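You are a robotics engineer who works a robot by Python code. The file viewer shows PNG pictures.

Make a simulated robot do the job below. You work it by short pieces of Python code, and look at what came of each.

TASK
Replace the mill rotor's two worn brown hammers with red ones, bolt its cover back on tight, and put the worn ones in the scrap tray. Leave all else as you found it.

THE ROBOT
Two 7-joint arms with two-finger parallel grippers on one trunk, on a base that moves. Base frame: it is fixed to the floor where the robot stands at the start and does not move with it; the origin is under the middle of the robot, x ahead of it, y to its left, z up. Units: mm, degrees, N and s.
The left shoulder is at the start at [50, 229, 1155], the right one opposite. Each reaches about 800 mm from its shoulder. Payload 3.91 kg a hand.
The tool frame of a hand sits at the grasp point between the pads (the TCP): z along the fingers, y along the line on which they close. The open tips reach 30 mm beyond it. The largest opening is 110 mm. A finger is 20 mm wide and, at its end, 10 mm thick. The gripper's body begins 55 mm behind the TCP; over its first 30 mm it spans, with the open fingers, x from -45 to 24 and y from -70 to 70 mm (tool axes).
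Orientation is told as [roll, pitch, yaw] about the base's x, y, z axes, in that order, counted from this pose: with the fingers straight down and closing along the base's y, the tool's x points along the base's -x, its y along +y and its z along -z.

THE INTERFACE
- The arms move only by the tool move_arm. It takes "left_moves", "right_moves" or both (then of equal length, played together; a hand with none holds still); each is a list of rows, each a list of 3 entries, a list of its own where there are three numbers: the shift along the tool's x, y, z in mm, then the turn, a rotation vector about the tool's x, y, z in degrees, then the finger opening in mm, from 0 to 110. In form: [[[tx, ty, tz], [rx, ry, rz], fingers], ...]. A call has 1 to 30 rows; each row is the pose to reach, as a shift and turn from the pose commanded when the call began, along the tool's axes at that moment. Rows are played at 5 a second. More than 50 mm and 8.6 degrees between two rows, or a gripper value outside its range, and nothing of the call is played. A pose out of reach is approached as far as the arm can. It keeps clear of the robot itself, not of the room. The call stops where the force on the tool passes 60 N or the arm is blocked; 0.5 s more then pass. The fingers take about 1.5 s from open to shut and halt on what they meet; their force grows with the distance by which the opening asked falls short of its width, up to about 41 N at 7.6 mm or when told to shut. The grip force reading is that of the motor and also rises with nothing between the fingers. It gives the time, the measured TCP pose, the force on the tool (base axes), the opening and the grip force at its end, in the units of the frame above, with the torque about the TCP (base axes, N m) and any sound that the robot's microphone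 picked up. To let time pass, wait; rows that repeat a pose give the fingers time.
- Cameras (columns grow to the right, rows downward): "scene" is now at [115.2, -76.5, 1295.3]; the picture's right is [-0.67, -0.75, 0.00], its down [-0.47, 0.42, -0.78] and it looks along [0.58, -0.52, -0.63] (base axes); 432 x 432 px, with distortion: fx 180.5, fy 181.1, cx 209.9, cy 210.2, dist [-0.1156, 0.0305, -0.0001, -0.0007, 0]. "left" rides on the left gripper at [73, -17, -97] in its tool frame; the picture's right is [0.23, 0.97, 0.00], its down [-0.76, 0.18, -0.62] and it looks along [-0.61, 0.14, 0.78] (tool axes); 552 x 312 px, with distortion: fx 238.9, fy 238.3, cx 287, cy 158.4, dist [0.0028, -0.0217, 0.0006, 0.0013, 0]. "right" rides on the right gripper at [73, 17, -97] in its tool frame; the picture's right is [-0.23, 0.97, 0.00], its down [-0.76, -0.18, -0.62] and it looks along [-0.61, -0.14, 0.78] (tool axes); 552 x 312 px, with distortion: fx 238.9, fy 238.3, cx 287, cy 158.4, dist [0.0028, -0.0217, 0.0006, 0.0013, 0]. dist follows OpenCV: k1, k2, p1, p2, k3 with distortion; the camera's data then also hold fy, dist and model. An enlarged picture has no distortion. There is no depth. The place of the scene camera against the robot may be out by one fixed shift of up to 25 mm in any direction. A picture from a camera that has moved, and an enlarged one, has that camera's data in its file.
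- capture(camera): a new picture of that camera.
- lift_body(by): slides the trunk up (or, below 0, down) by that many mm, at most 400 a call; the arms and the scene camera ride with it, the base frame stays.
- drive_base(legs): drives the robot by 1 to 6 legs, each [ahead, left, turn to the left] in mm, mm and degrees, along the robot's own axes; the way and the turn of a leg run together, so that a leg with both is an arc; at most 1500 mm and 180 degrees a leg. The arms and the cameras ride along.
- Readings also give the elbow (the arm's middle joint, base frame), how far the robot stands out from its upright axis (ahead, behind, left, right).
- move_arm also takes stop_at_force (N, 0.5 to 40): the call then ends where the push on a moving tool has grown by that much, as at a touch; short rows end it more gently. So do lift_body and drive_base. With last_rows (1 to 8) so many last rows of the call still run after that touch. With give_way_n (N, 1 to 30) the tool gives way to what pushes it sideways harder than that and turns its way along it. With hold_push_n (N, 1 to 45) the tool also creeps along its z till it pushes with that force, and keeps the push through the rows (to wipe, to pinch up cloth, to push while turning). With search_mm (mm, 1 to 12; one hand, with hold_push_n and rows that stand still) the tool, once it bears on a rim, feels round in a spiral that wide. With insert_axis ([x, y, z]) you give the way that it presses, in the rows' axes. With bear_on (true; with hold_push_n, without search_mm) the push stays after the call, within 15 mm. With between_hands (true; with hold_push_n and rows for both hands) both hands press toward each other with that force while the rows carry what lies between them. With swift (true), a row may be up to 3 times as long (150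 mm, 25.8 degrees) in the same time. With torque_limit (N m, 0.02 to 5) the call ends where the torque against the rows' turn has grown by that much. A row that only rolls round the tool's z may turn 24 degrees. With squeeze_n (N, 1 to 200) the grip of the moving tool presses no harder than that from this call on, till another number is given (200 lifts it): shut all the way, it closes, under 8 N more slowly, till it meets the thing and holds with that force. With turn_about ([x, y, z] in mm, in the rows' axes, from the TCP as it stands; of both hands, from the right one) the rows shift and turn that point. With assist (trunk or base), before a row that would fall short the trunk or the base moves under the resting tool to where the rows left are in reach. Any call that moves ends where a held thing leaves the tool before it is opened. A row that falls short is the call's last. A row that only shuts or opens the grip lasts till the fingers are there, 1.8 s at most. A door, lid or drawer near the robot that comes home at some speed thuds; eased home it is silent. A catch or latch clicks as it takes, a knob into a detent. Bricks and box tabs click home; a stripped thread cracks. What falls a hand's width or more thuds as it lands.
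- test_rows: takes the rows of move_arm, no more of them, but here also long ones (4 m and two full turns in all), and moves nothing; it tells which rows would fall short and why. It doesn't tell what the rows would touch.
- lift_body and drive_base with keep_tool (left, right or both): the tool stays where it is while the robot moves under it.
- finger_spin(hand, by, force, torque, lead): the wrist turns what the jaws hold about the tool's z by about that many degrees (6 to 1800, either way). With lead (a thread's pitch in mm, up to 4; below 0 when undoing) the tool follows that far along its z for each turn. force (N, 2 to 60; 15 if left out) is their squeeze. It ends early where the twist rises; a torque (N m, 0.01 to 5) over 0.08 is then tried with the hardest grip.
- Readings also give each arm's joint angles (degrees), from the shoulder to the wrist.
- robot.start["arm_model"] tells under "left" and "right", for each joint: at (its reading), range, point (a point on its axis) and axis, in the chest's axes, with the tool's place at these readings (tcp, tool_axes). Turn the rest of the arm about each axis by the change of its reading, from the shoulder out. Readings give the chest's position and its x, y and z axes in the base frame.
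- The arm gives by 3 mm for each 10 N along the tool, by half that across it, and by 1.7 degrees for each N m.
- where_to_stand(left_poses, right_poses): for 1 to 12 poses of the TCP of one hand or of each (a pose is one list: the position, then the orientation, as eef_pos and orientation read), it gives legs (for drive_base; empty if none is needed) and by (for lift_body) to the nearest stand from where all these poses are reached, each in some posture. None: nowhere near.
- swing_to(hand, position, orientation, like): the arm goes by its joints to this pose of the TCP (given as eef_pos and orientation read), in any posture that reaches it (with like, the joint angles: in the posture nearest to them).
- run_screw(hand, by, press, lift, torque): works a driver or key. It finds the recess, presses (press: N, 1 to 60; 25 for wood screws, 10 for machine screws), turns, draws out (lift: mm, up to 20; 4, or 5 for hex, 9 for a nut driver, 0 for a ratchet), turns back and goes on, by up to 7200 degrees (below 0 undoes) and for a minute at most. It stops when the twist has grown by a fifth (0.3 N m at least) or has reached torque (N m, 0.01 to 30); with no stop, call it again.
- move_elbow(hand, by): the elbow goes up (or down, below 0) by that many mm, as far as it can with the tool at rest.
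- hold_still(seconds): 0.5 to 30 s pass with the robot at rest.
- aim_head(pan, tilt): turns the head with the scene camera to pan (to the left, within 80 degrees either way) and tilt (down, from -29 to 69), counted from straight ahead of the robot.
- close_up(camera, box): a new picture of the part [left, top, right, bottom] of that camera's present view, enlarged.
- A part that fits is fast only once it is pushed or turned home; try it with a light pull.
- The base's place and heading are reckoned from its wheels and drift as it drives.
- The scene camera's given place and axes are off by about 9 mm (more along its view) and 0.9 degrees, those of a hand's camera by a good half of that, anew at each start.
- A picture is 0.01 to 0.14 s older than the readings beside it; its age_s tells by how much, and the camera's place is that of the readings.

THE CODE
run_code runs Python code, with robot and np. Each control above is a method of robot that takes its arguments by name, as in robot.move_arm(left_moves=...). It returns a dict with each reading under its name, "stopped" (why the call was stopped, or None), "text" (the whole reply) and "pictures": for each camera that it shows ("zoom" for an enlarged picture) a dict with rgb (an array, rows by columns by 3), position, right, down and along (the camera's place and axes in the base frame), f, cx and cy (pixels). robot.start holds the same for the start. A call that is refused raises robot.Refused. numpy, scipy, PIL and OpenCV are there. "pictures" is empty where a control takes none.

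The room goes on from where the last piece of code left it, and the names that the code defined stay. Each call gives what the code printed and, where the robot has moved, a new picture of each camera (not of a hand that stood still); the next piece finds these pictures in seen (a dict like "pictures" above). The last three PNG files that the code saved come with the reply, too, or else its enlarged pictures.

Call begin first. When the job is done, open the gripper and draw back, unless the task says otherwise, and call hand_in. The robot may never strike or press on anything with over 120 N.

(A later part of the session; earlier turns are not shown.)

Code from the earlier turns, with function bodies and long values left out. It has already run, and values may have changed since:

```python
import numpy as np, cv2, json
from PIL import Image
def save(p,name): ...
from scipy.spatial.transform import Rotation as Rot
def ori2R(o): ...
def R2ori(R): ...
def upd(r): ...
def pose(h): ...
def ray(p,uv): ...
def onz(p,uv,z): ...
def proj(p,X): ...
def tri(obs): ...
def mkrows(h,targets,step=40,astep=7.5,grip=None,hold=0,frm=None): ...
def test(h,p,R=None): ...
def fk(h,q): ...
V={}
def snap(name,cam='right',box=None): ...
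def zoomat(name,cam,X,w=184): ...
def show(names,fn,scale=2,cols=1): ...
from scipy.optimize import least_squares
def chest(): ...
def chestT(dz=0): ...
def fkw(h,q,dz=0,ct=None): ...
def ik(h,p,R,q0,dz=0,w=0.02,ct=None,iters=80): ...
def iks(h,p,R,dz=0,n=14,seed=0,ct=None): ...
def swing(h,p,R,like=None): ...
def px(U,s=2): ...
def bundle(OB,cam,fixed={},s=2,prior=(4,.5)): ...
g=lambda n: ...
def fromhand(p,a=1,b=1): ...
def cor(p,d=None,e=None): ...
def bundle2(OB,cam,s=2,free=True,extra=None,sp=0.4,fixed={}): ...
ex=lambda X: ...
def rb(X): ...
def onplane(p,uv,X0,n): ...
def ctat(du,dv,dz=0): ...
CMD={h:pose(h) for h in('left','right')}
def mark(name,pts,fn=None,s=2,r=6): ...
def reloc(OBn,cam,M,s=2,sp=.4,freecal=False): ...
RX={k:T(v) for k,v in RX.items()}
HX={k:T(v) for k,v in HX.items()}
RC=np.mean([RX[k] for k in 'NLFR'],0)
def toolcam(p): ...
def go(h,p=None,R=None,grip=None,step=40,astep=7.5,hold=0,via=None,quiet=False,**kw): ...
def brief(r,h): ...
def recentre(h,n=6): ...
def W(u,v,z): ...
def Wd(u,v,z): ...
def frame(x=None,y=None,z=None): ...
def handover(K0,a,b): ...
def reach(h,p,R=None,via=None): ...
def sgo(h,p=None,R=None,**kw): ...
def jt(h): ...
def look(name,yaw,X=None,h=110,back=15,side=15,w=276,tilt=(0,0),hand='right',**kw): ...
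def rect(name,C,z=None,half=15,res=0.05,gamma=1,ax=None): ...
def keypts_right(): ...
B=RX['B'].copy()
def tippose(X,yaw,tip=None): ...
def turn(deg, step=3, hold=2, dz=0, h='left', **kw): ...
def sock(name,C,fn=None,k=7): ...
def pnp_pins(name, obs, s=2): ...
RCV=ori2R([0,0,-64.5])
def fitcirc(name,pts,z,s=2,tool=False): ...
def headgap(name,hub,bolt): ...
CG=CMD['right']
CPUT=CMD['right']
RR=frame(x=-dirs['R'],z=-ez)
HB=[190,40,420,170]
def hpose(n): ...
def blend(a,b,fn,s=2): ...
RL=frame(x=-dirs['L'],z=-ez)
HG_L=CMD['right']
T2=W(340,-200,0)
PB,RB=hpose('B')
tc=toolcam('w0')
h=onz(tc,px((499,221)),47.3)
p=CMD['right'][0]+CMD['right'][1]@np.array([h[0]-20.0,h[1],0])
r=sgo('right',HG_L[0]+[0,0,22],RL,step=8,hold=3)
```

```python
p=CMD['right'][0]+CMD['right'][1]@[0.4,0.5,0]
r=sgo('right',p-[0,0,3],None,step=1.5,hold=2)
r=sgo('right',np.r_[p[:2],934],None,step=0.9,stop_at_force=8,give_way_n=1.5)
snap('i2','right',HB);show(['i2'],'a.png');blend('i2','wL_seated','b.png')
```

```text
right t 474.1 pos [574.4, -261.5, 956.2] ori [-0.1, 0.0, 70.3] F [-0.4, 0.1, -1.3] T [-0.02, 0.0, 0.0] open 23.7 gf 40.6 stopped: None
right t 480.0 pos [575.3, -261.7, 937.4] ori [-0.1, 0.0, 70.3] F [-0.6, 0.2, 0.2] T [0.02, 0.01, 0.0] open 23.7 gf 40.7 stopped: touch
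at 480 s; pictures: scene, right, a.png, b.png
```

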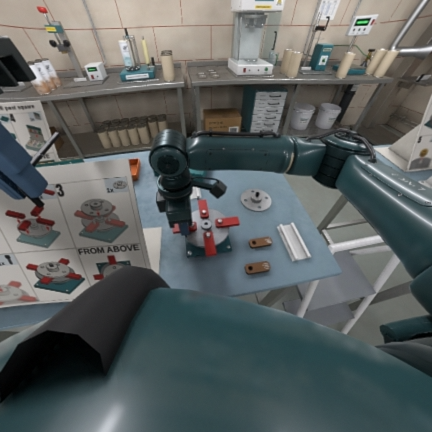

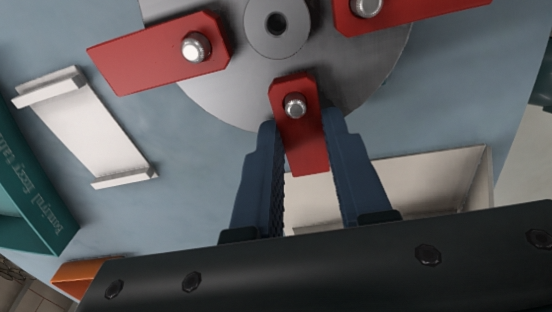

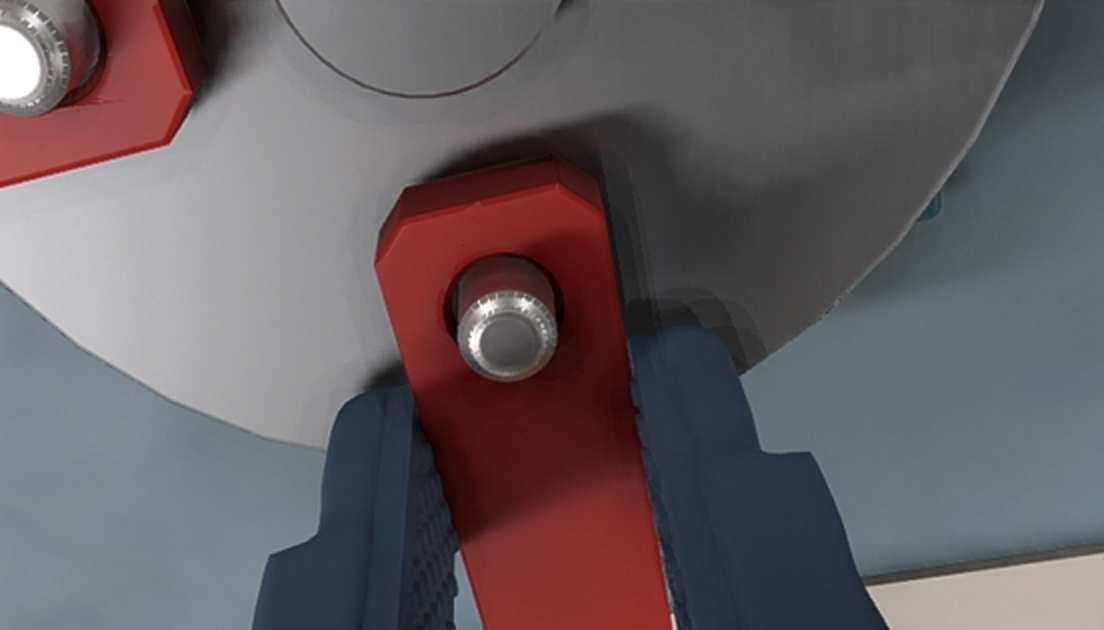

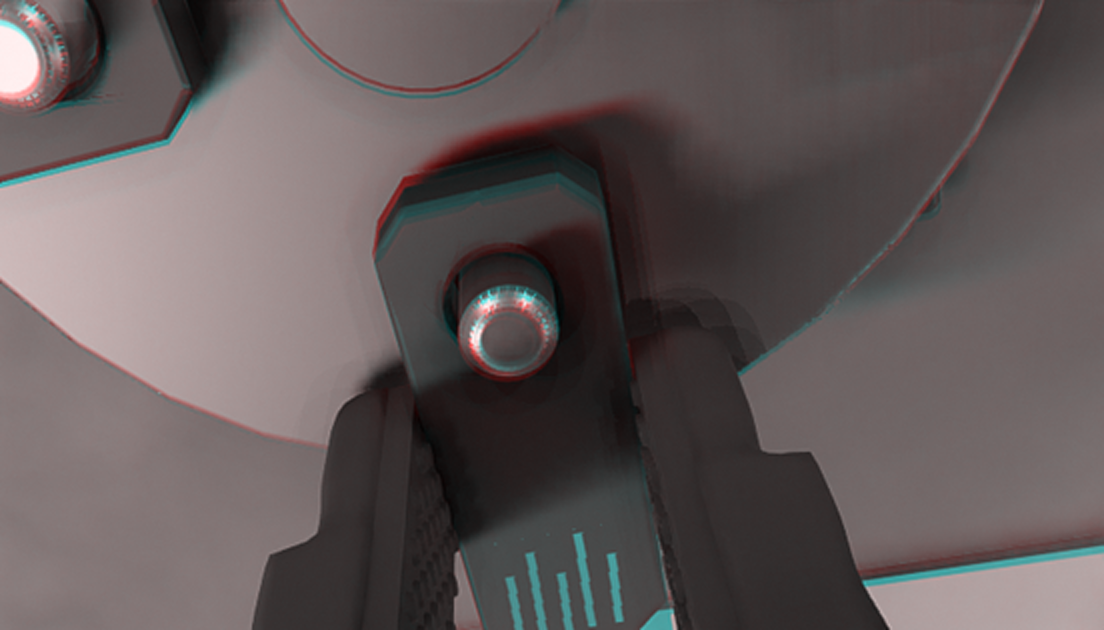

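```python
r=go('right',grip=36,hold=2)
r=sgo('right',CMD['right'][0]+[0,0,45],None,step=6)
r=sgo('right',RC+[0,0,100],RL,grip=80)
look('o3',-19,X=RC,h=120,back=0,side=15,w=380)
Image.fromarray(rect('o3',RC,z=914,half=100,res=0.2)).save('a.png')
r=sgo('right',np.r_[CPUT[0][:2],1000],RCV,grip=50,hold=1)
r=sgo('right',np.r_[CPUT[0][:2],935],RCV,step=20,hold=2);recentre('right',3)
snap('cv4','right',[180,20,420,190]);show(['cv4'],'b.png');jt('right')
```

```text
right t 480.9 pos [575.3, -261.7, 937.4] ori [-0.1, 0.0, 70.3] F [0.4, -0.2, -0.1] T [0.0, 0.03, -0.01] open 36.4 gf 0.2 stopped: None
right t 482.8 pos [574.8, -262.2, 981.5] ori [-0.2, 0.0, 70.3] F [-0.2, 0.3, 1.1] T [-0.05, 0.02, 0.0] open 36.4 gf 0.0 stopped: None
right t 483.7 pos [556.7, -314.3, 1021.8] ori [-0.3, -0.1, 70.4] F [0.5, -0.3, 0.6] T [0.01, 0.0, -0.01] open 79.8 gf 0.0 stopped: None
right t 486.5 pos [550.2, -327.2, 1041.8] ori [0.1, -0.2, -19.2] F [0.2, 0.4, 0.8] T [0.0, 0.0, -0.01] open 79.8 gf 0.0 stopped: None
right t 488.6 pos [599.3, -521.1, 998.9] ori [0.3, -0.2, -64.8] F [0.2, -0.1, -0.2] T [0.01, 0.01, 0.02] open 49.7 gf 0.0 stopped: None
right t 489.9 pos [599.8, -522.4, 934.0] ori [0.2, -0.2, -64.8] F [0.1, 1.3, 0.5] T [0.0, 0.01, -0.03] open 49.7 gf 0.0 stopped: None
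offset right [-0.41  0.27 -0.79 -0.04 -0.28 -0.27] from 3 sd [0.23 1.12 0.36 0.05 0.06 0.05]
right joints [72.3, 45.0, -74.8, 91.8, 77.6, -92.7, 90.5] elbow [ 271. -436. 1114.] chest z 1178.9
at 490 s; pictures: scene, right, a.png, b.png
```

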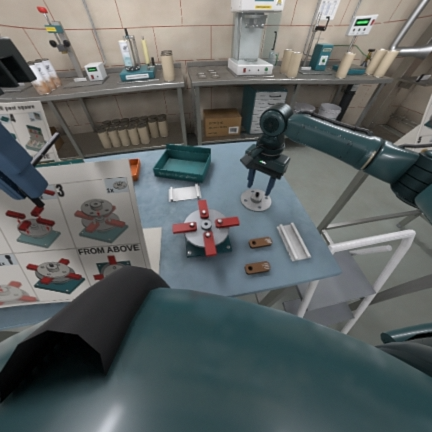

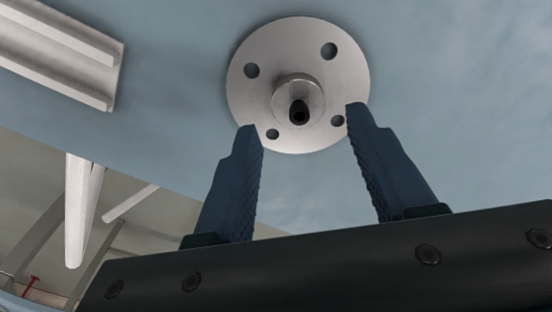

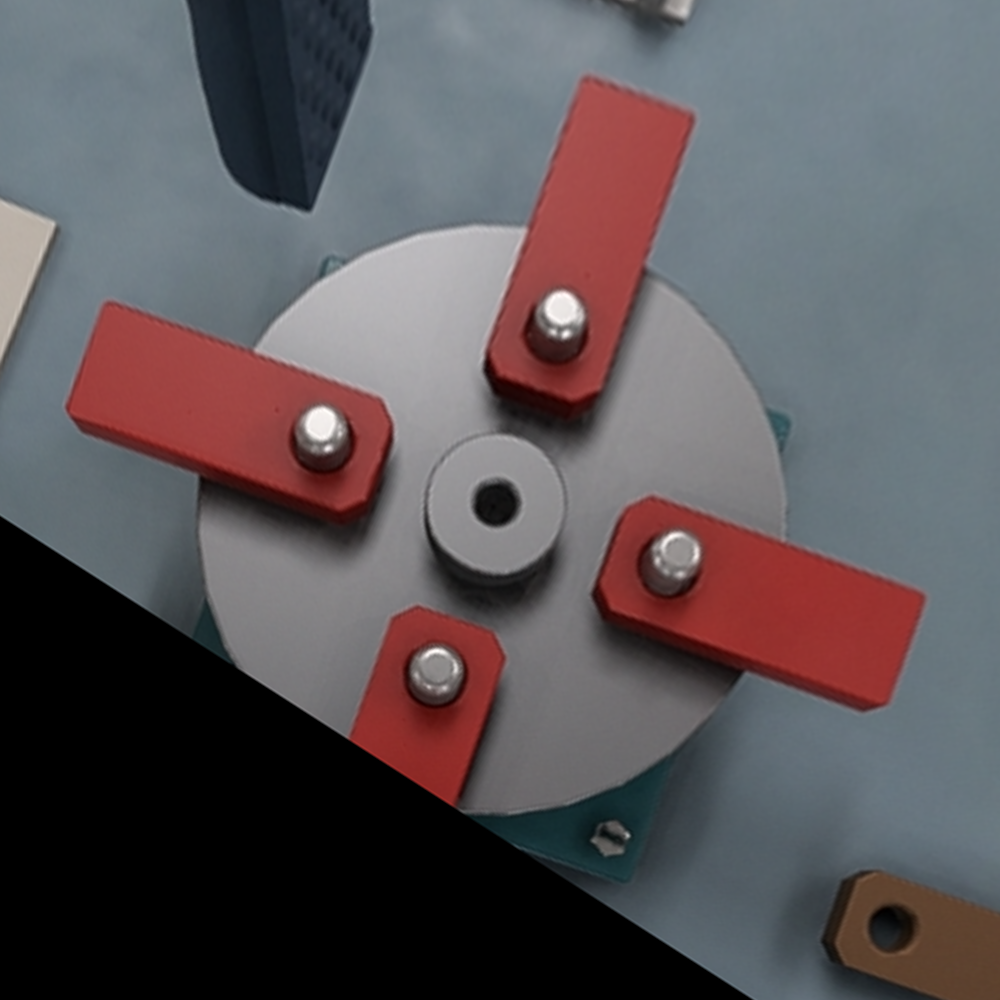

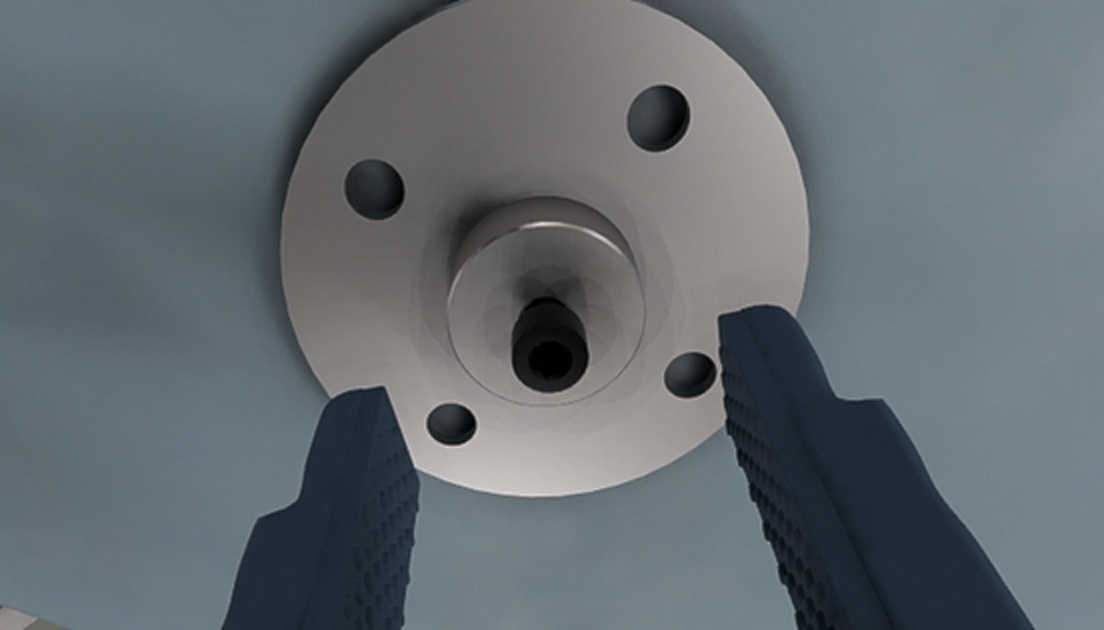

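```python
x=pnp_pins('cv4',dict(N=(374,189),L=(658,118),F=(690,375),R=(451,424)))
xh=pnp_pins('cv3',dict(N=(353,281),L=(702,200),R=(448,540)))
p=CMD['right'][0]+CMD['right'][1]@np.r_[x[:2],x[2]-xh[2]];print(p,CPUT[0])
p[2]=CPUT[0][2]-0.5
r=sgo('right',p+[0,0,14],RCV,step=8,grip=46)
r=sgo('right',p,RCV,step=2,stop_at_force=3,hold=1)
r=go('right',grip=0,hold=2,squeeze_n=200)
r=sgo('right',p+[0,0,20],RCV,step=3,hold=1)
snap('cv5','right',[180,20,420,190]);blend('cv5','cv1','a.png')
r=sgo('right',np.r_[p[:2],1000],RCV,step=20)
r=sgo('right',np.r_[CG[0][:2],1000],RCV,step=20,hold=1)
r=sgo('right',np.r_[CG[0][:2],972],RCV,step=6,hold=3)
snap('cv6','right',[180,20,420,190]);show(['cv6'],'b.png');snap('cv6f','right')
zoomat('b4','scene',B,72);show(['b4'],'c.png')
```

```text
pnp [ 71.4    9.1  -93.02 -13.22] rms 693.3436262363728 -> world [ 577.2  -453.76 1026.8 ]
pnp [ 145.57   17.84 -215.14  180.02] rms 0.22477513285382927 -> world [ 551.75 -379.93 1112.33]
[ 577.87 -452.67  811.93] [ 599.88 -521.33  896.9 ]
right t 492.4 pos [576.8, -452.2, 911.5] ori [0.2, -0.1, -64.3] F [0.7, 0.3, -0.1] T [0.0, 0.0, 0.03] open 45.7 gf 0.1 stopped: None
right t 494.1 pos [577.4, -452.0, 896.8] ori [0.1, -0.1, -64.3] F [0.0, 0.6, -0.1] T [-0.01, 0.02, -0.01] open 45.7 gf 0.1 stopped: None
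right t 495.5 pos [577.4, -451.9, 896.8] ori [0.1, -0.1, -64.3] F [-0.8, 1.1, 0.8] T [-0.02, -0.01, -0.01] open 0.2 gf 28.1 stopped: None
right t 497.4 pos [576.7, -453.0, 918.0] ori [0.1, -0.1, -64.3] F [-0.5, -0.8, 1.2] T [-0.01, 0.01, -0.01] open 0.2 gf 28.5 stopped: None
right t 498.8 pos [577.8, -452.8, 1000.9] ori [0.1, -0.1, -64.3] F [-0.1, 0.1, 0.3] T [0.01, -0.02, 0.0] open 0.2 gf 27.6 stopped: None
right t 500.8 pos [553.7, -316.1, 1002.3] ori [0.1, -0.2, -64.3] F [-0.4, 0.7, -0.4] T [-0.05, 0.03, 0.01] open 0.2 gf 28.3 stopped: None
right t 502.4 pos [553.8, -316.0, 973.4] ori [0.1, -0.1, -64.3] F [-0.2, -0.5, -0.2] T [-0.02, -0.05, 0.02] open 0.2 gf 27.6 stopped: None
at 502 s; pictures: scene, right, a.png, b.png, c.png
```

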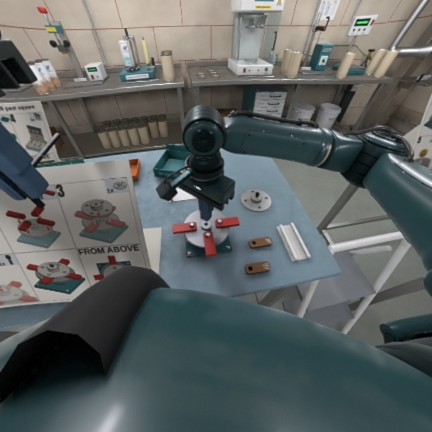

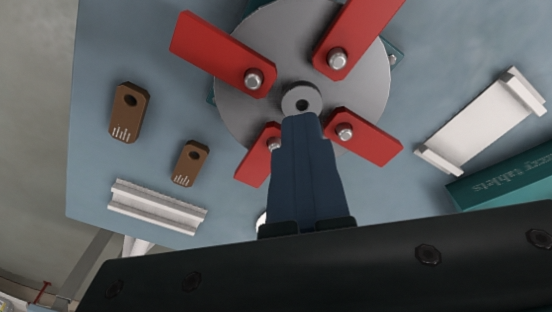

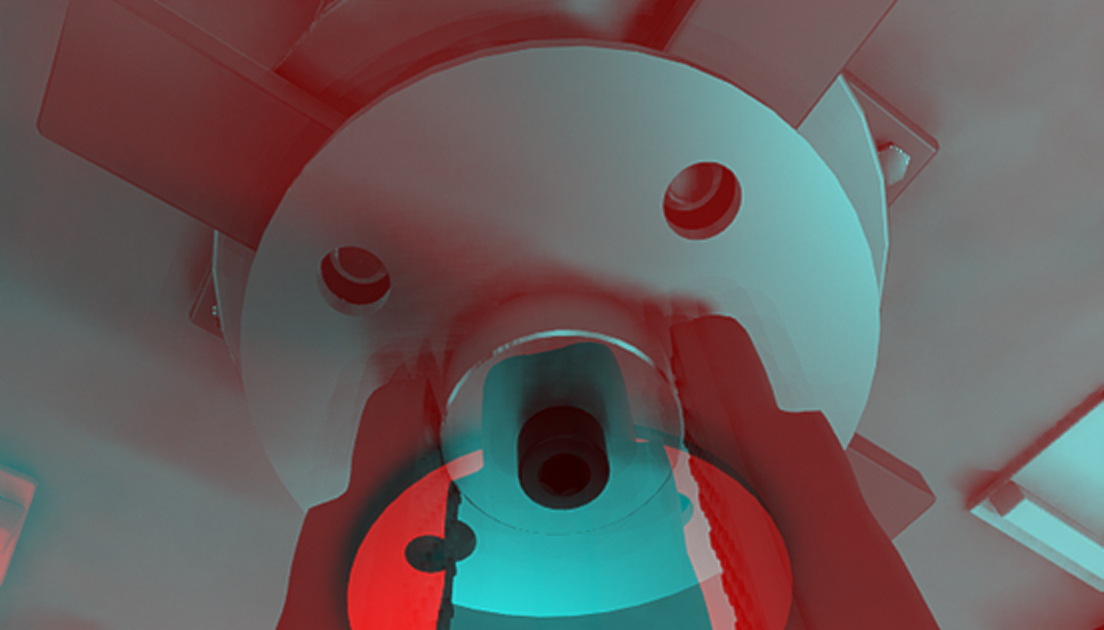

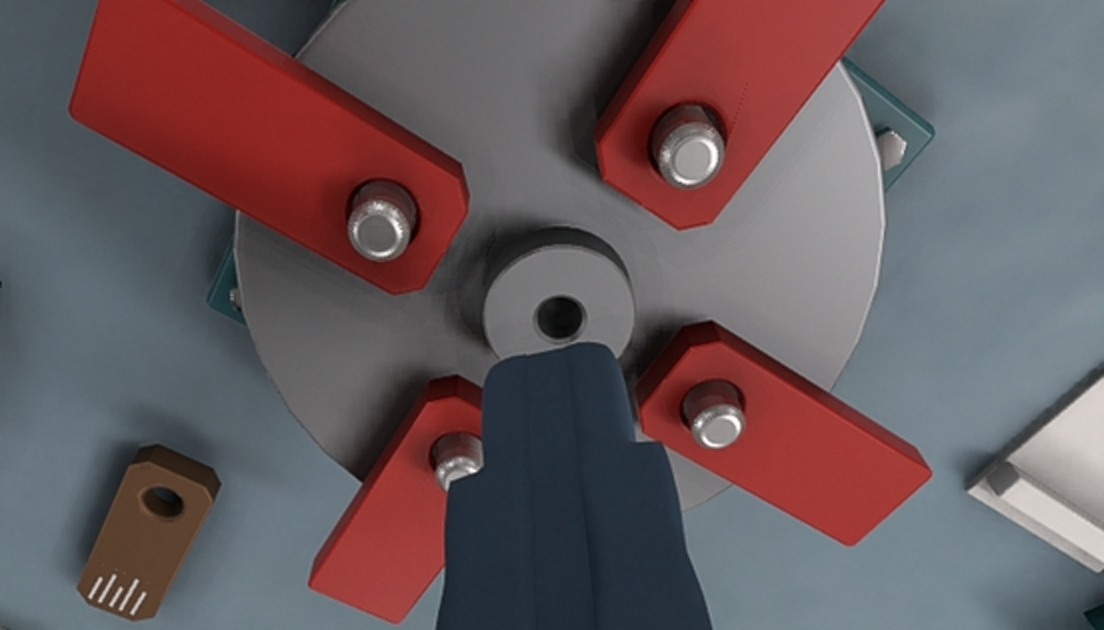

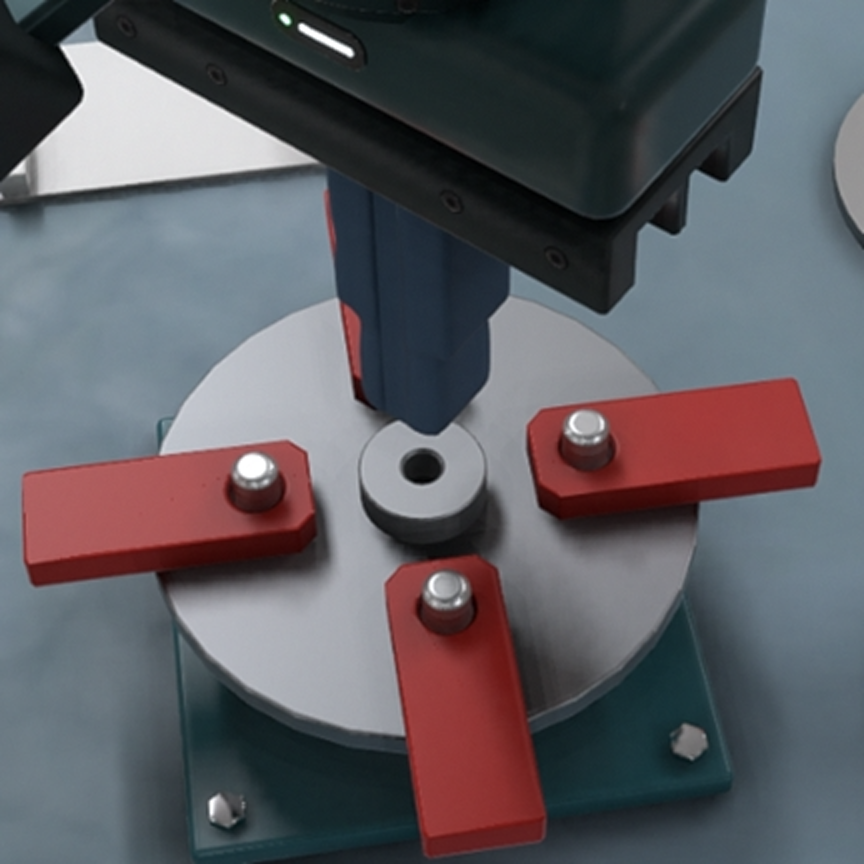

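```python
def pnp_pins(name,obs,s=2,z0=60):
    tc=toolcam(name);hp,hR=V[name]['hand']
    def res(x):
        Rz=Rot.from_euler('z',x[3],degrees=True).as_matrix()
        return np.ravel([proj(tc,x[:3]+hR.T@Rz@(RX[k]-RC))-px(U,s) for k,U in obs.items()])
    sol=least_squares(res,np.r_[0,0,z0,0.]);rms=np.sqrt(np.mean(sol.fun**2));print('pnp',sol.x,'rms',rms,'-> world',hp+hR@sol.x[:3])
    assert rms<1 and sol.x[2]>0 and abs(sol.x[3])<10
    return sol.x
x=pnp_pins('cv4',dict(N=(374,189),L=(658,118),F=(690,375),R=(451,424)))
xh=pnp_pins('cv3',dict(N=(353,281),L=(702,200),R=(448,540)),z0=33)
xr=pnp_pins('cv6',dict(N=(379,235),L=(692,161),F=(718,428)))
r=sgo('right',np.r_[CG[0][:2],1000],RCV,step=10,grip=50)
r=sgo('right',np.r_[CPUT[0][:2],1000],RCV,grip=50,hold=1)
r=sgo('right',np.r_[CPUT[0][:2],935],RCV,step=20,hold=2)
snap('cv4b','right',[180,20,420,190]);show(['cv4b'],'a.png');blend('cv4b','cv4','b.png')
```

```text
pnp [ 2.44 -0.79 69.04 -0.28] rms 0.10560130663579348 -> world [ 598.36 -520.65  864.95]
pnp [ 0.72  0.08 31.79  0.03] rms 0.2039749631830077 -> world [ 598.29 -517.74  865.12]
pnp [ 0.03  1.55 51.25  0.03] rms 0.42773670718445433 -> world [ 555.3  -315.34  922.15]
right t 503.5 pos [555.4, -316.7, 1001.6] ori [-0.1, 0.0, -64.4] F [0.7, -0.7, 0.2] T [-0.01, -0.05, -0.04] open 49.4 gf 0.1 stopped: None
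right t 505.2 pos [600.3, -522.1, 1001.7] ori [-0.1, 0.1, -64.4] F [0.3, 0.6, -0.3] T [0.0, 0.01, 0.0] open 49.4 gf 0.0 stopped: None
right t 506.5 pos [600.0, -522.7, 935.9] ori [-0.1, 0.0, -64.4] F [0.1, 0.4, 0.6] T [-0.01, 0.0, -0.01] open 49.4 gf 0.0 stopped: None
at 507 s; pictures: scene, right, a.png, b.png
```

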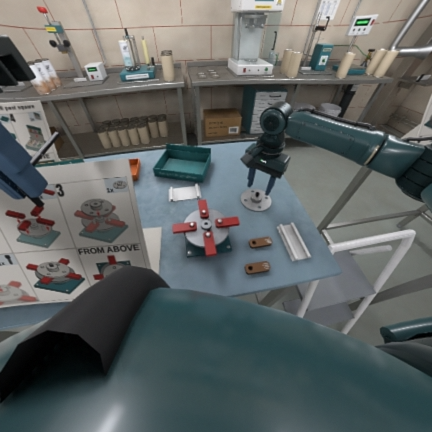

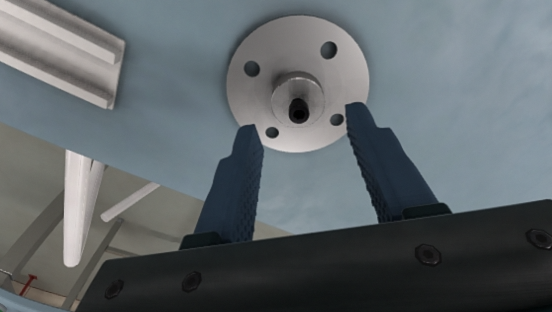

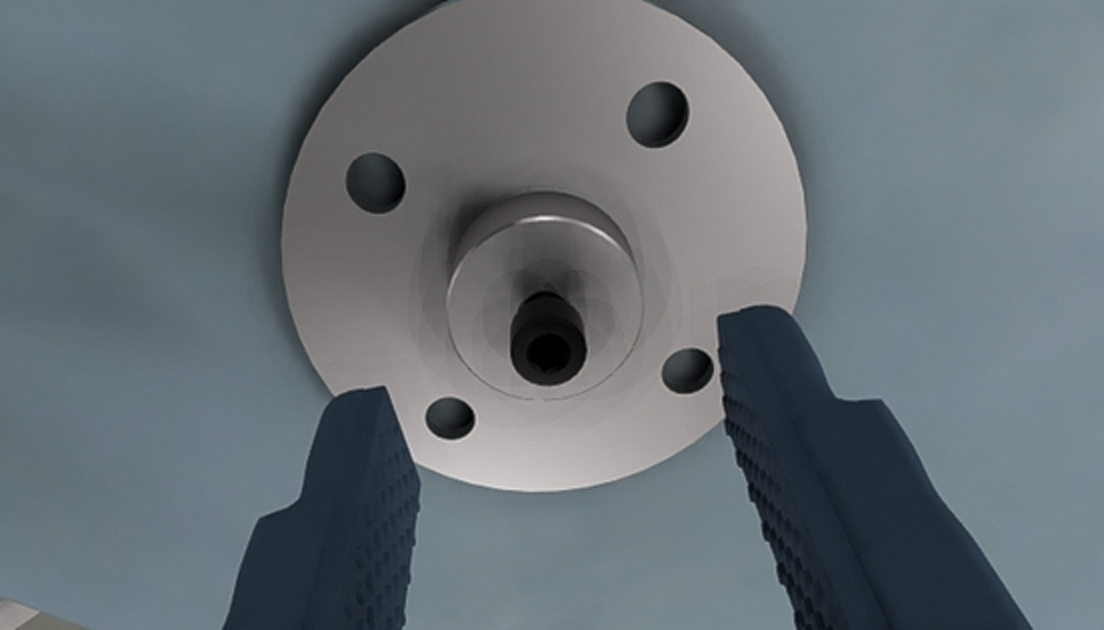

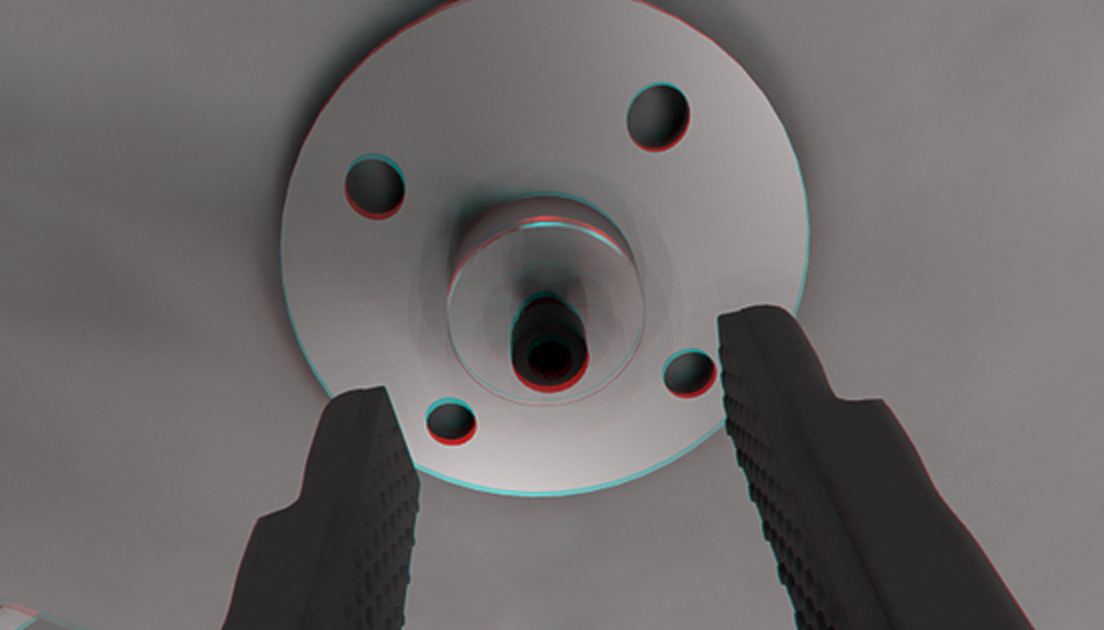

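```python
x=pnp_pins('cv4b',dict(N=(376,183),L=(657,115),F=(688,371),R=(450,418)))
d=np.r_[x[0]-0.3,x[1],x[2]-32.0];assert np.linalg.norm(d[:2])<6 and 30<d[2]<45
p=CMD['right'][0]+CMD['right'][1]@d;print(p)
r=sgo('right',p+[0,0,14],RCV,step=8,grip=46)
r=sgo('right',p,RCV,step=2,stop_at_force=3,hold=1)
r=go('right',grip=0,hold=2,squeeze_n=200);assert 33<r['right_opening']<38
r=sgo('right',p+[0,0,20],RCV,step=3,hold=1)
snap('cv5','right',[180,20,420,190]);show(['cv5'],'a.png')
r=sgo('right',np.r_[p[:2],1000],RCV,step=20)
r=sgo('right',np.r_[RC[:2],1000],RCV,step=20,hold=1)
r=sgo('right',np.r_[RC[:2],972],RCV,step=6,hold=3)
snap('cv6','right',[180,20,420,190]);show(['cv6'],'b.png');snap('cv6f','right')
zoomat('b4','scene',B,72);show(['b4'],'c.png')
```

```text
pnp [ 2.56 -0.82 71.09 -0.25] rms 0.10464780112658036 -> world [ 598.04 -520.79  864.81]
[ 598.17 -519.64  895.91]
right t 507.7 pos [598.2, -520.1, 911.3] ori [-0.1, 0.0, -64.4] F [0.6, 0.4, -0.5] T [0.04, 0.02, -0.01] open 46.4 gf 0.1 stopped: None
right t 509.5 pos [596.8, -520.1, 895.8] ori [-0.1, 0.0, -64.4] F [1.0, -0.7, -0.3] T [-0.01, 0.01, -0.04] open 46.4 gf 0.2 stopped: None
right t 510.7 pos [596.8, -520.4, 896.0] ori [-0.1, 0.0, -64.4] F [0.0, -0.4, 0.4] T [-0.01, 0.03, -0.05] open 35.6 gf 40.5 stopped: None
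right t 512.5 pos [597.7, -519.1, 917.2] ori [-0.1, 0.0, -64.4] F [-0.2, 0.3, -3.3] T [-0.01, 0.02, -0.01] open 35.6 gf 40.9 stopped: None
right t 513.9 pos [597.8, -519.9, 1000.4] ori [-0.1, 0.0, -64.4] F [0.4, -0.1, -4.7] T [0.02, 0.0, 0.02] open 35.6 gf 41.1 stopped: None
right t 516.5 pos [555.1, -314.4, 1001.5] ori [-0.1, 0.0, -64.4] F [-0.3, 0.2, -3.8] T [-0.03, 0.03, 0.01] open 35.6 gf 40.9 stopped: None
right t 518.2 pos [555.6, -314.5, 972.8] ori [-0.1, 0.0, -64.4] F [-0.3, 0.5, -3.6] T [0.0, 0.0, -0.01] open 35.6 gf 41.8 stopped: None
at 518 s; pictures: scene, right, a.png, b.png, c.png
```

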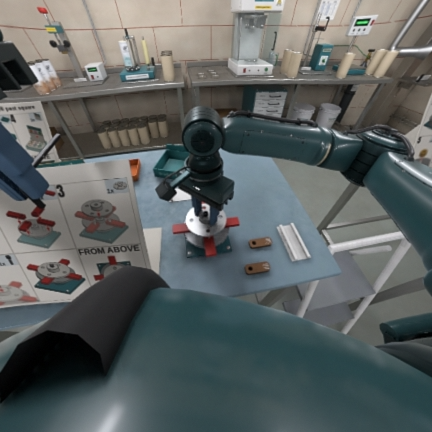

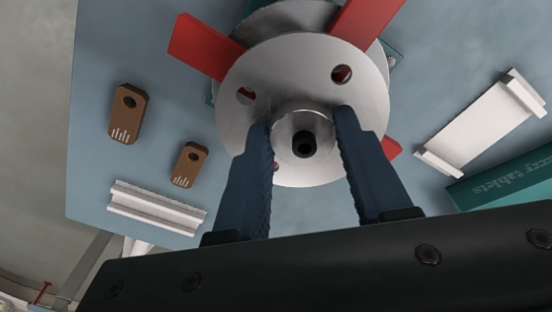

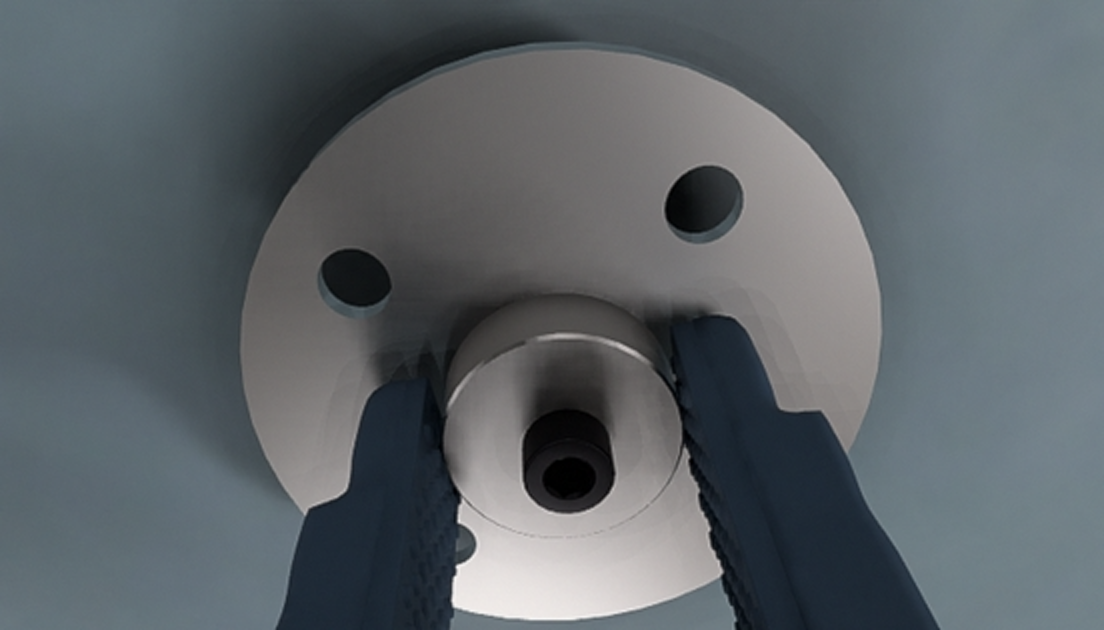

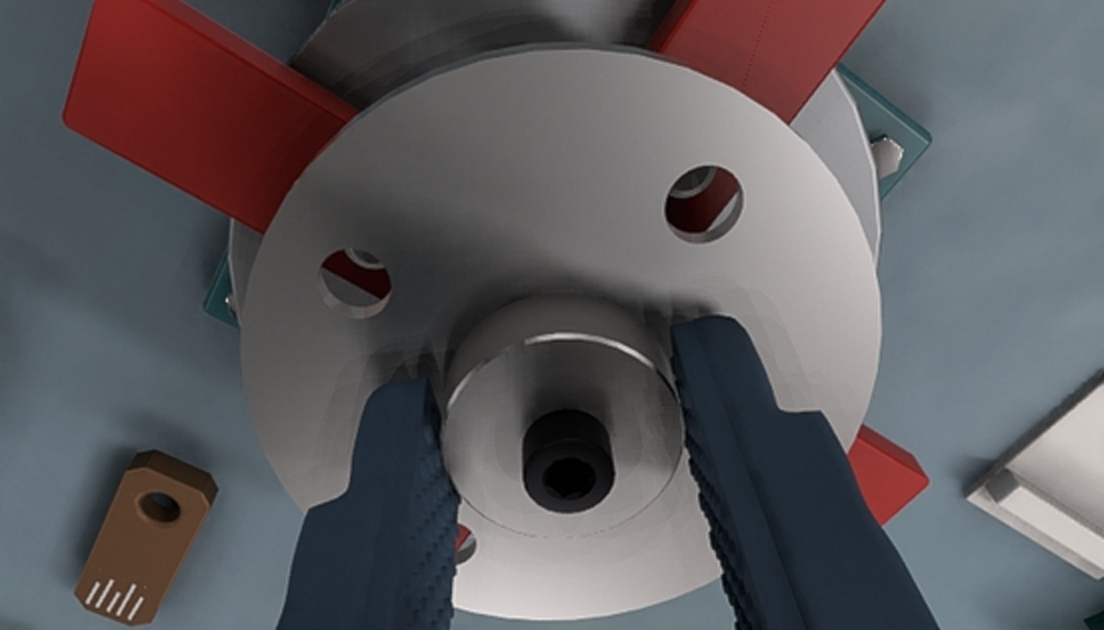

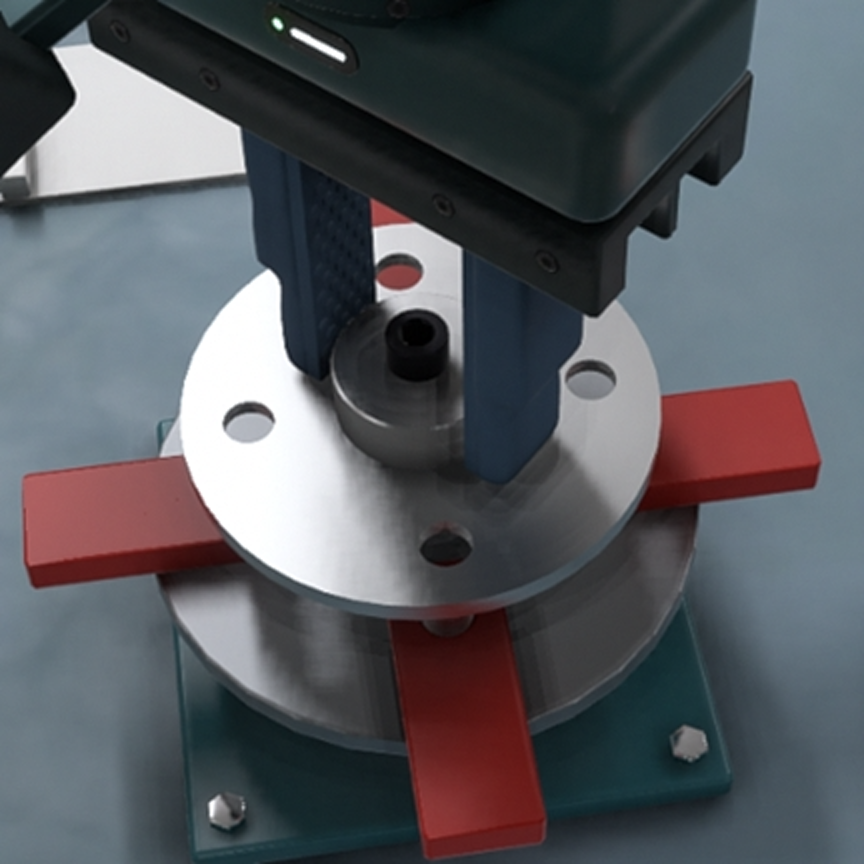

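```python
xh=pnp_pins('cv5',dict(N=(354,284),L=(704,204),R=(449,544)),z0=33)
tc=toolcam('cv6')
old=np.array([onz(tc,px(u),z) for u,z in(((70,113),59.3),((931,472),59.3),((934,133),106),((206,299),106))])
new=np.array([onz(tc,px(u),z-.5) for u,z in(((63,119),59.3),((929,481),59.3),((931,140),106),((204,306),106))])
print(new-old);cur=xr[:2]+(new-old)[:2,:2].mean(0);print('rotor in tool',cur,'cover',xh[:2])
d=np.r_[cur-xh[:2],0];assert np.linalg.norm(d)<3
p=CMD['right'][0]+CMD['right'][1]@d
r=sgo('right',np.r_[p[:2],963.5],RCV,step=2,stop_at_force=4,hold=2)
snap('cv7','right',[180,20,420,190]);show(['cv7'],'a.png');blend('cv7','cv1','b.png')
```

```text
pnp [ 0.46  0.22 30.95  0.13] rms 0.24554243227192876 -> world [ 597.65 -518.61  886.25]
[[-0.49 -1.33 -0.5 ]
 [-1.93 -0.48 -0.5 ]
 [-1.15 -0.73 -0.5 ]
 [-1.37 -1.03 -0.5 ]]
rotor in tool [-1.18  0.65] cover [0.46 0.22]
right t 519.8 pos [556.1, -317.2, 965.4] ori [-0.1, 0.0, -64.4] F [-0.9, 0.1, -4.7] T [-0.02, 0.01, 0.0] open 35.6 gf 40.8 stopped: None
at 520 s; pictures: scene, right, a.png, b.png
```

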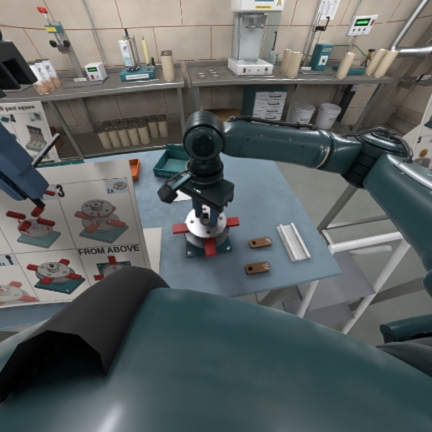

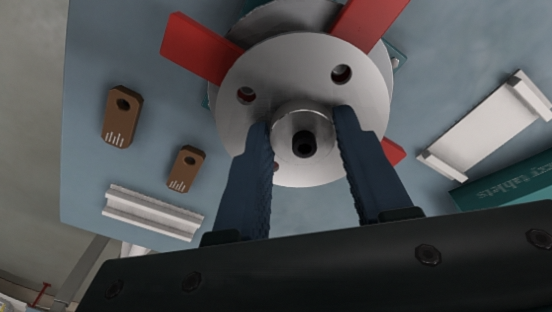

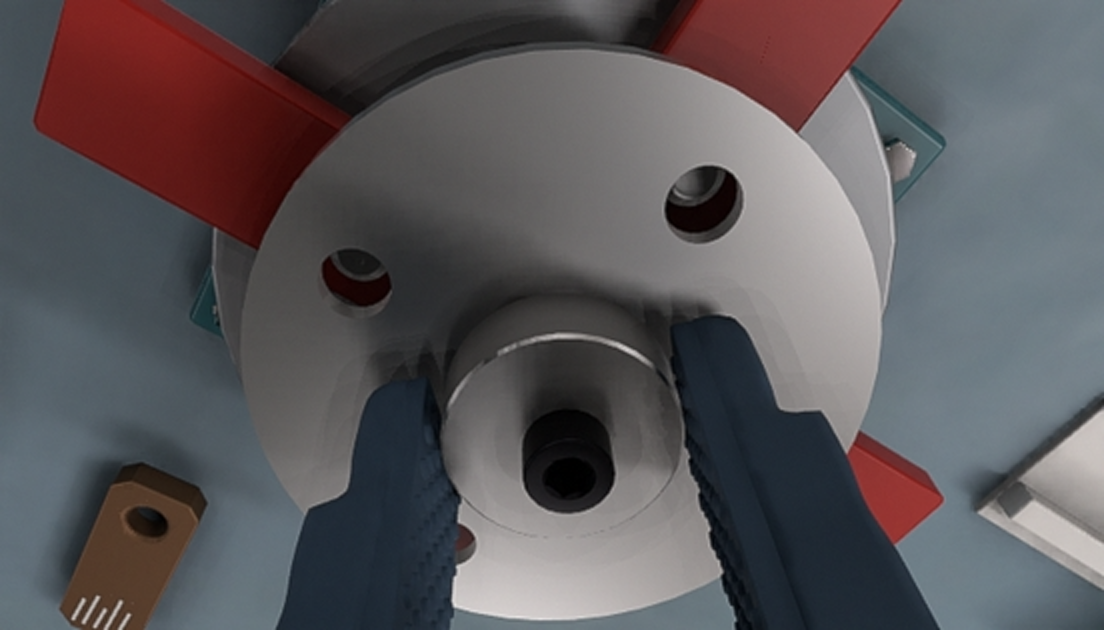

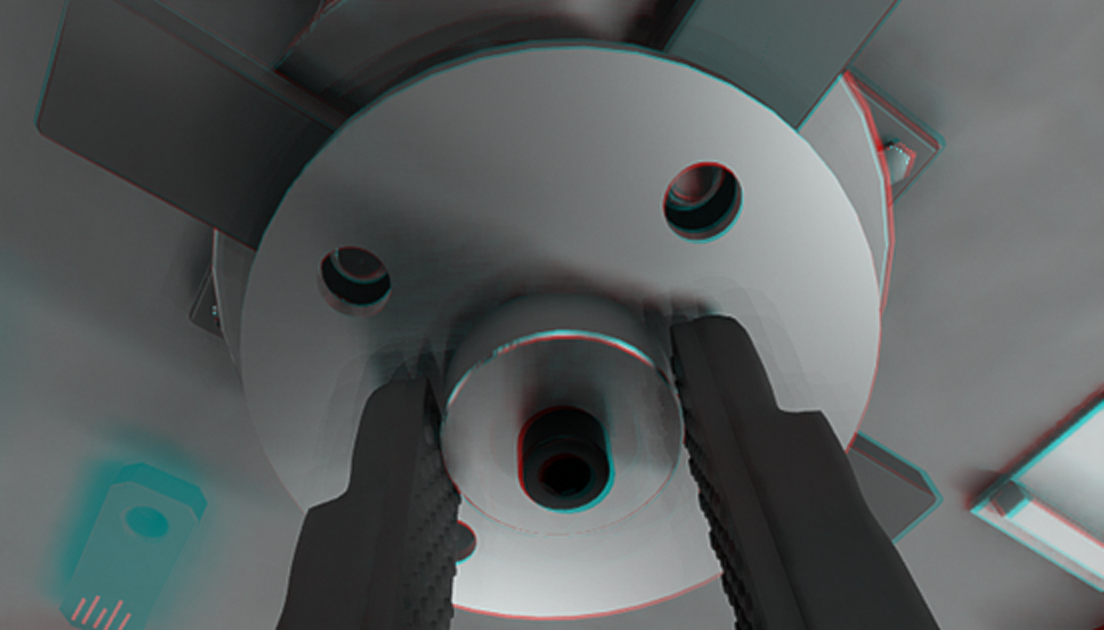

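```python
p=CMD['right'][0]+CMD['right'][1]@[0.4,0.2,0]
r=sgo('right',p,RCV,hold=1)
r=sgo('right',np.r_[p[:2],946],None,step=0.7,stop_at_force=14,give_way_n=1.5)
snap('cv8','right',[180,20,420,190]);show(['cv8'],'a.png');blend('cv8','cv0','b.png')
zoomat('b4','scene',B,72);show(['b4'],'c.png')
```

```text
right t 520.3 pos [556.0, -317.3, 965.5] ori [-0.1, 0.0, -64.4] F [-0.4, -0.2, -4.9] T [0.01, -0.01, -0.03] open 35.6 gf 40.6 stopped: None
right t 525.5 pos [555.3, -315.4, 953.4] ori [0.1, -0.2, -64.4] F [-1.0, -0.2, 9.1] T [-0.17, 0.01, 0.01] open 35.6 gf 41.1 stopped: None
at 526 s; pictures: scene, right, a.png, b.png, c.png
```

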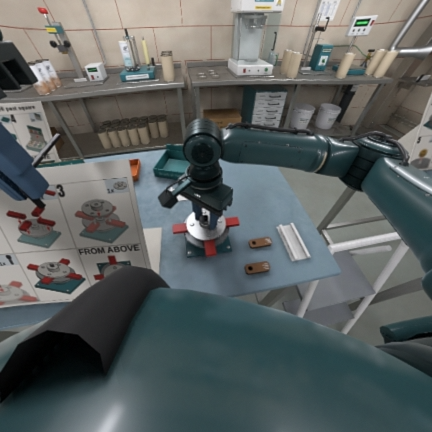

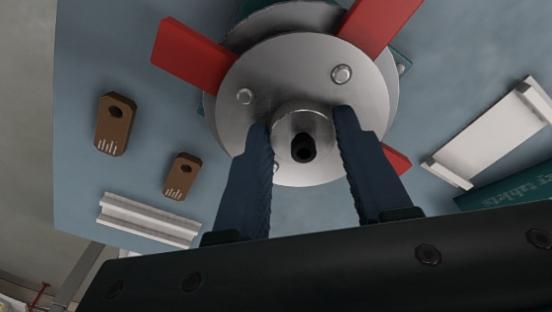

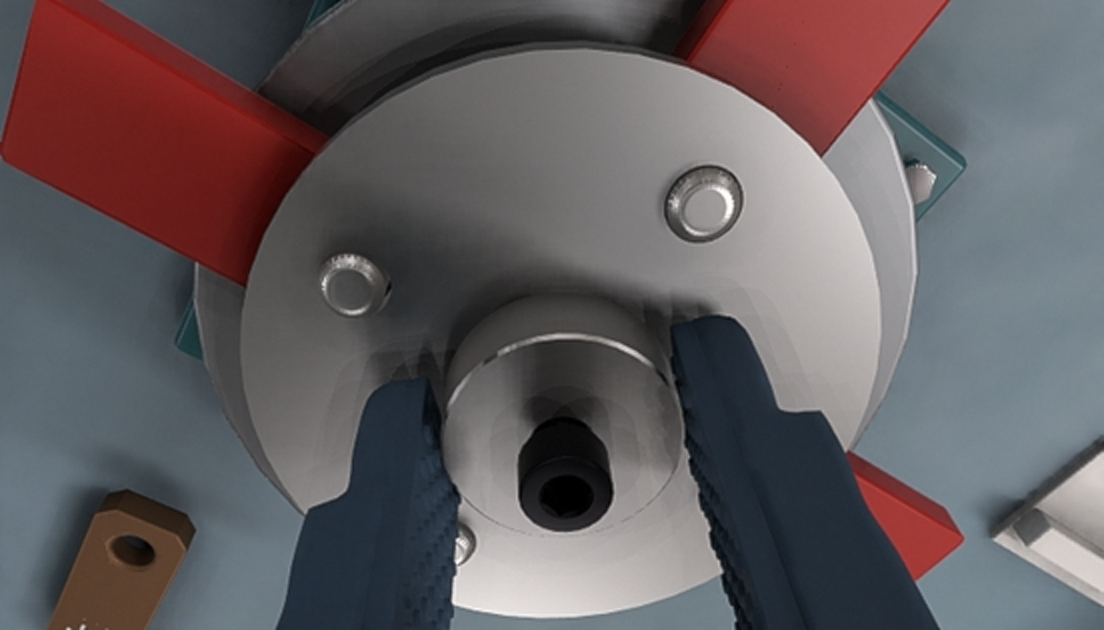

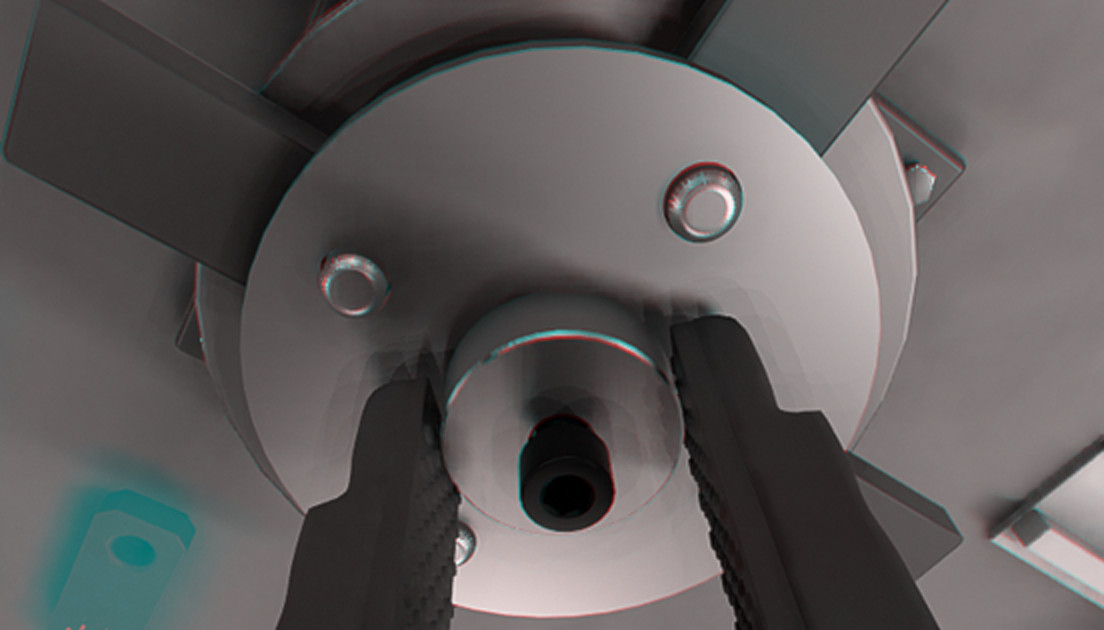

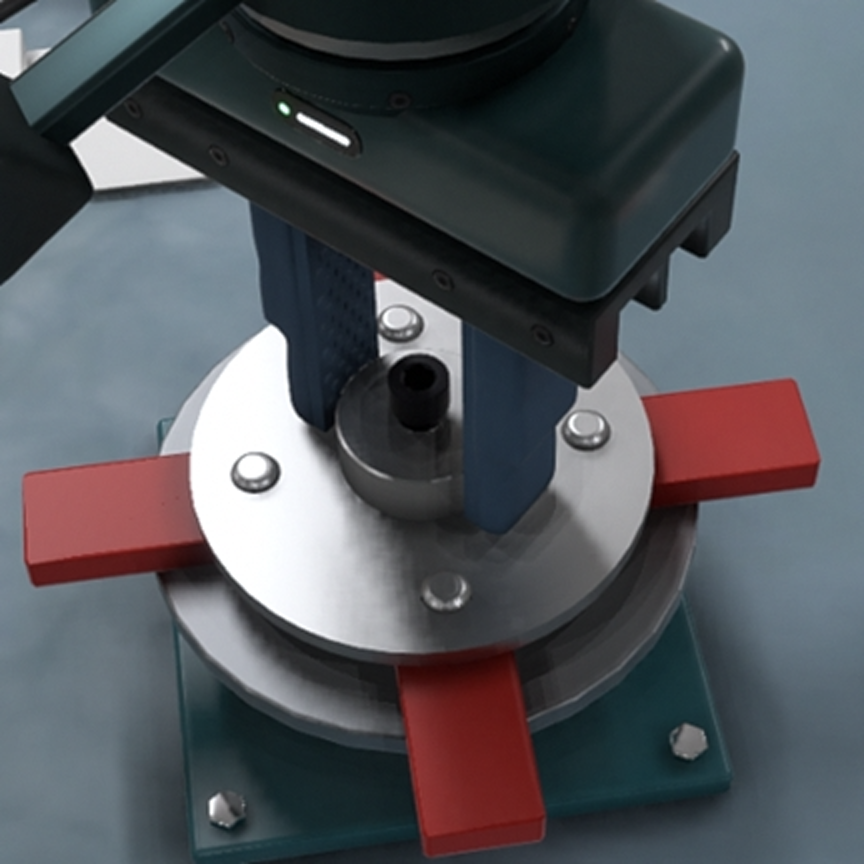

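```python
pcv=pose('right')[0]
r=go('right',grip=48,hold=2)
r=sgo('right',np.r_[pcv[:2],990],None,step=6,hold=1)
RB2=ori2R([0,0,40])
r=sgo('right',np.r_[pcv[:2],990],RB2,grip=26,hold=3);jt('right')
snap('b1','right',[180,20,420,190]);show(['b1'],'a.png')
```

```text
right t 526.9 pos [555.3, -315.4, 953.4] ori [0.1, -0.3, -64.4] F [-0.1, 0.0, -0.1] T [-0.01, -0.03, 0.0] open 47.5 gf 0.0 stopped: None
right t 528.7 pos [556.8, -315.1, 983.3] ori [0.1, -0.3, -64.4] F [0.8, -0.6, 0.6] T [-0.02, 0.01, 0.01] open 47.5 gf 0.1 stopped: None
right t 532.1 pos [556.8, -314.9, 983.4] ori [0.3, 0.2, 40.0] F [0.3, 0.5, -1.0] T [-0.01, 0.01, -0.02] open 25.7 gf 0.0 stopped: None
right joints [81.0, 26.4, -81.7, 109.5, 84.1, -96.8, 23.1] elbow [ 333. -348. 1140.] chest z 1182.5
at 532 s; pictures: scene, right, a.png
```

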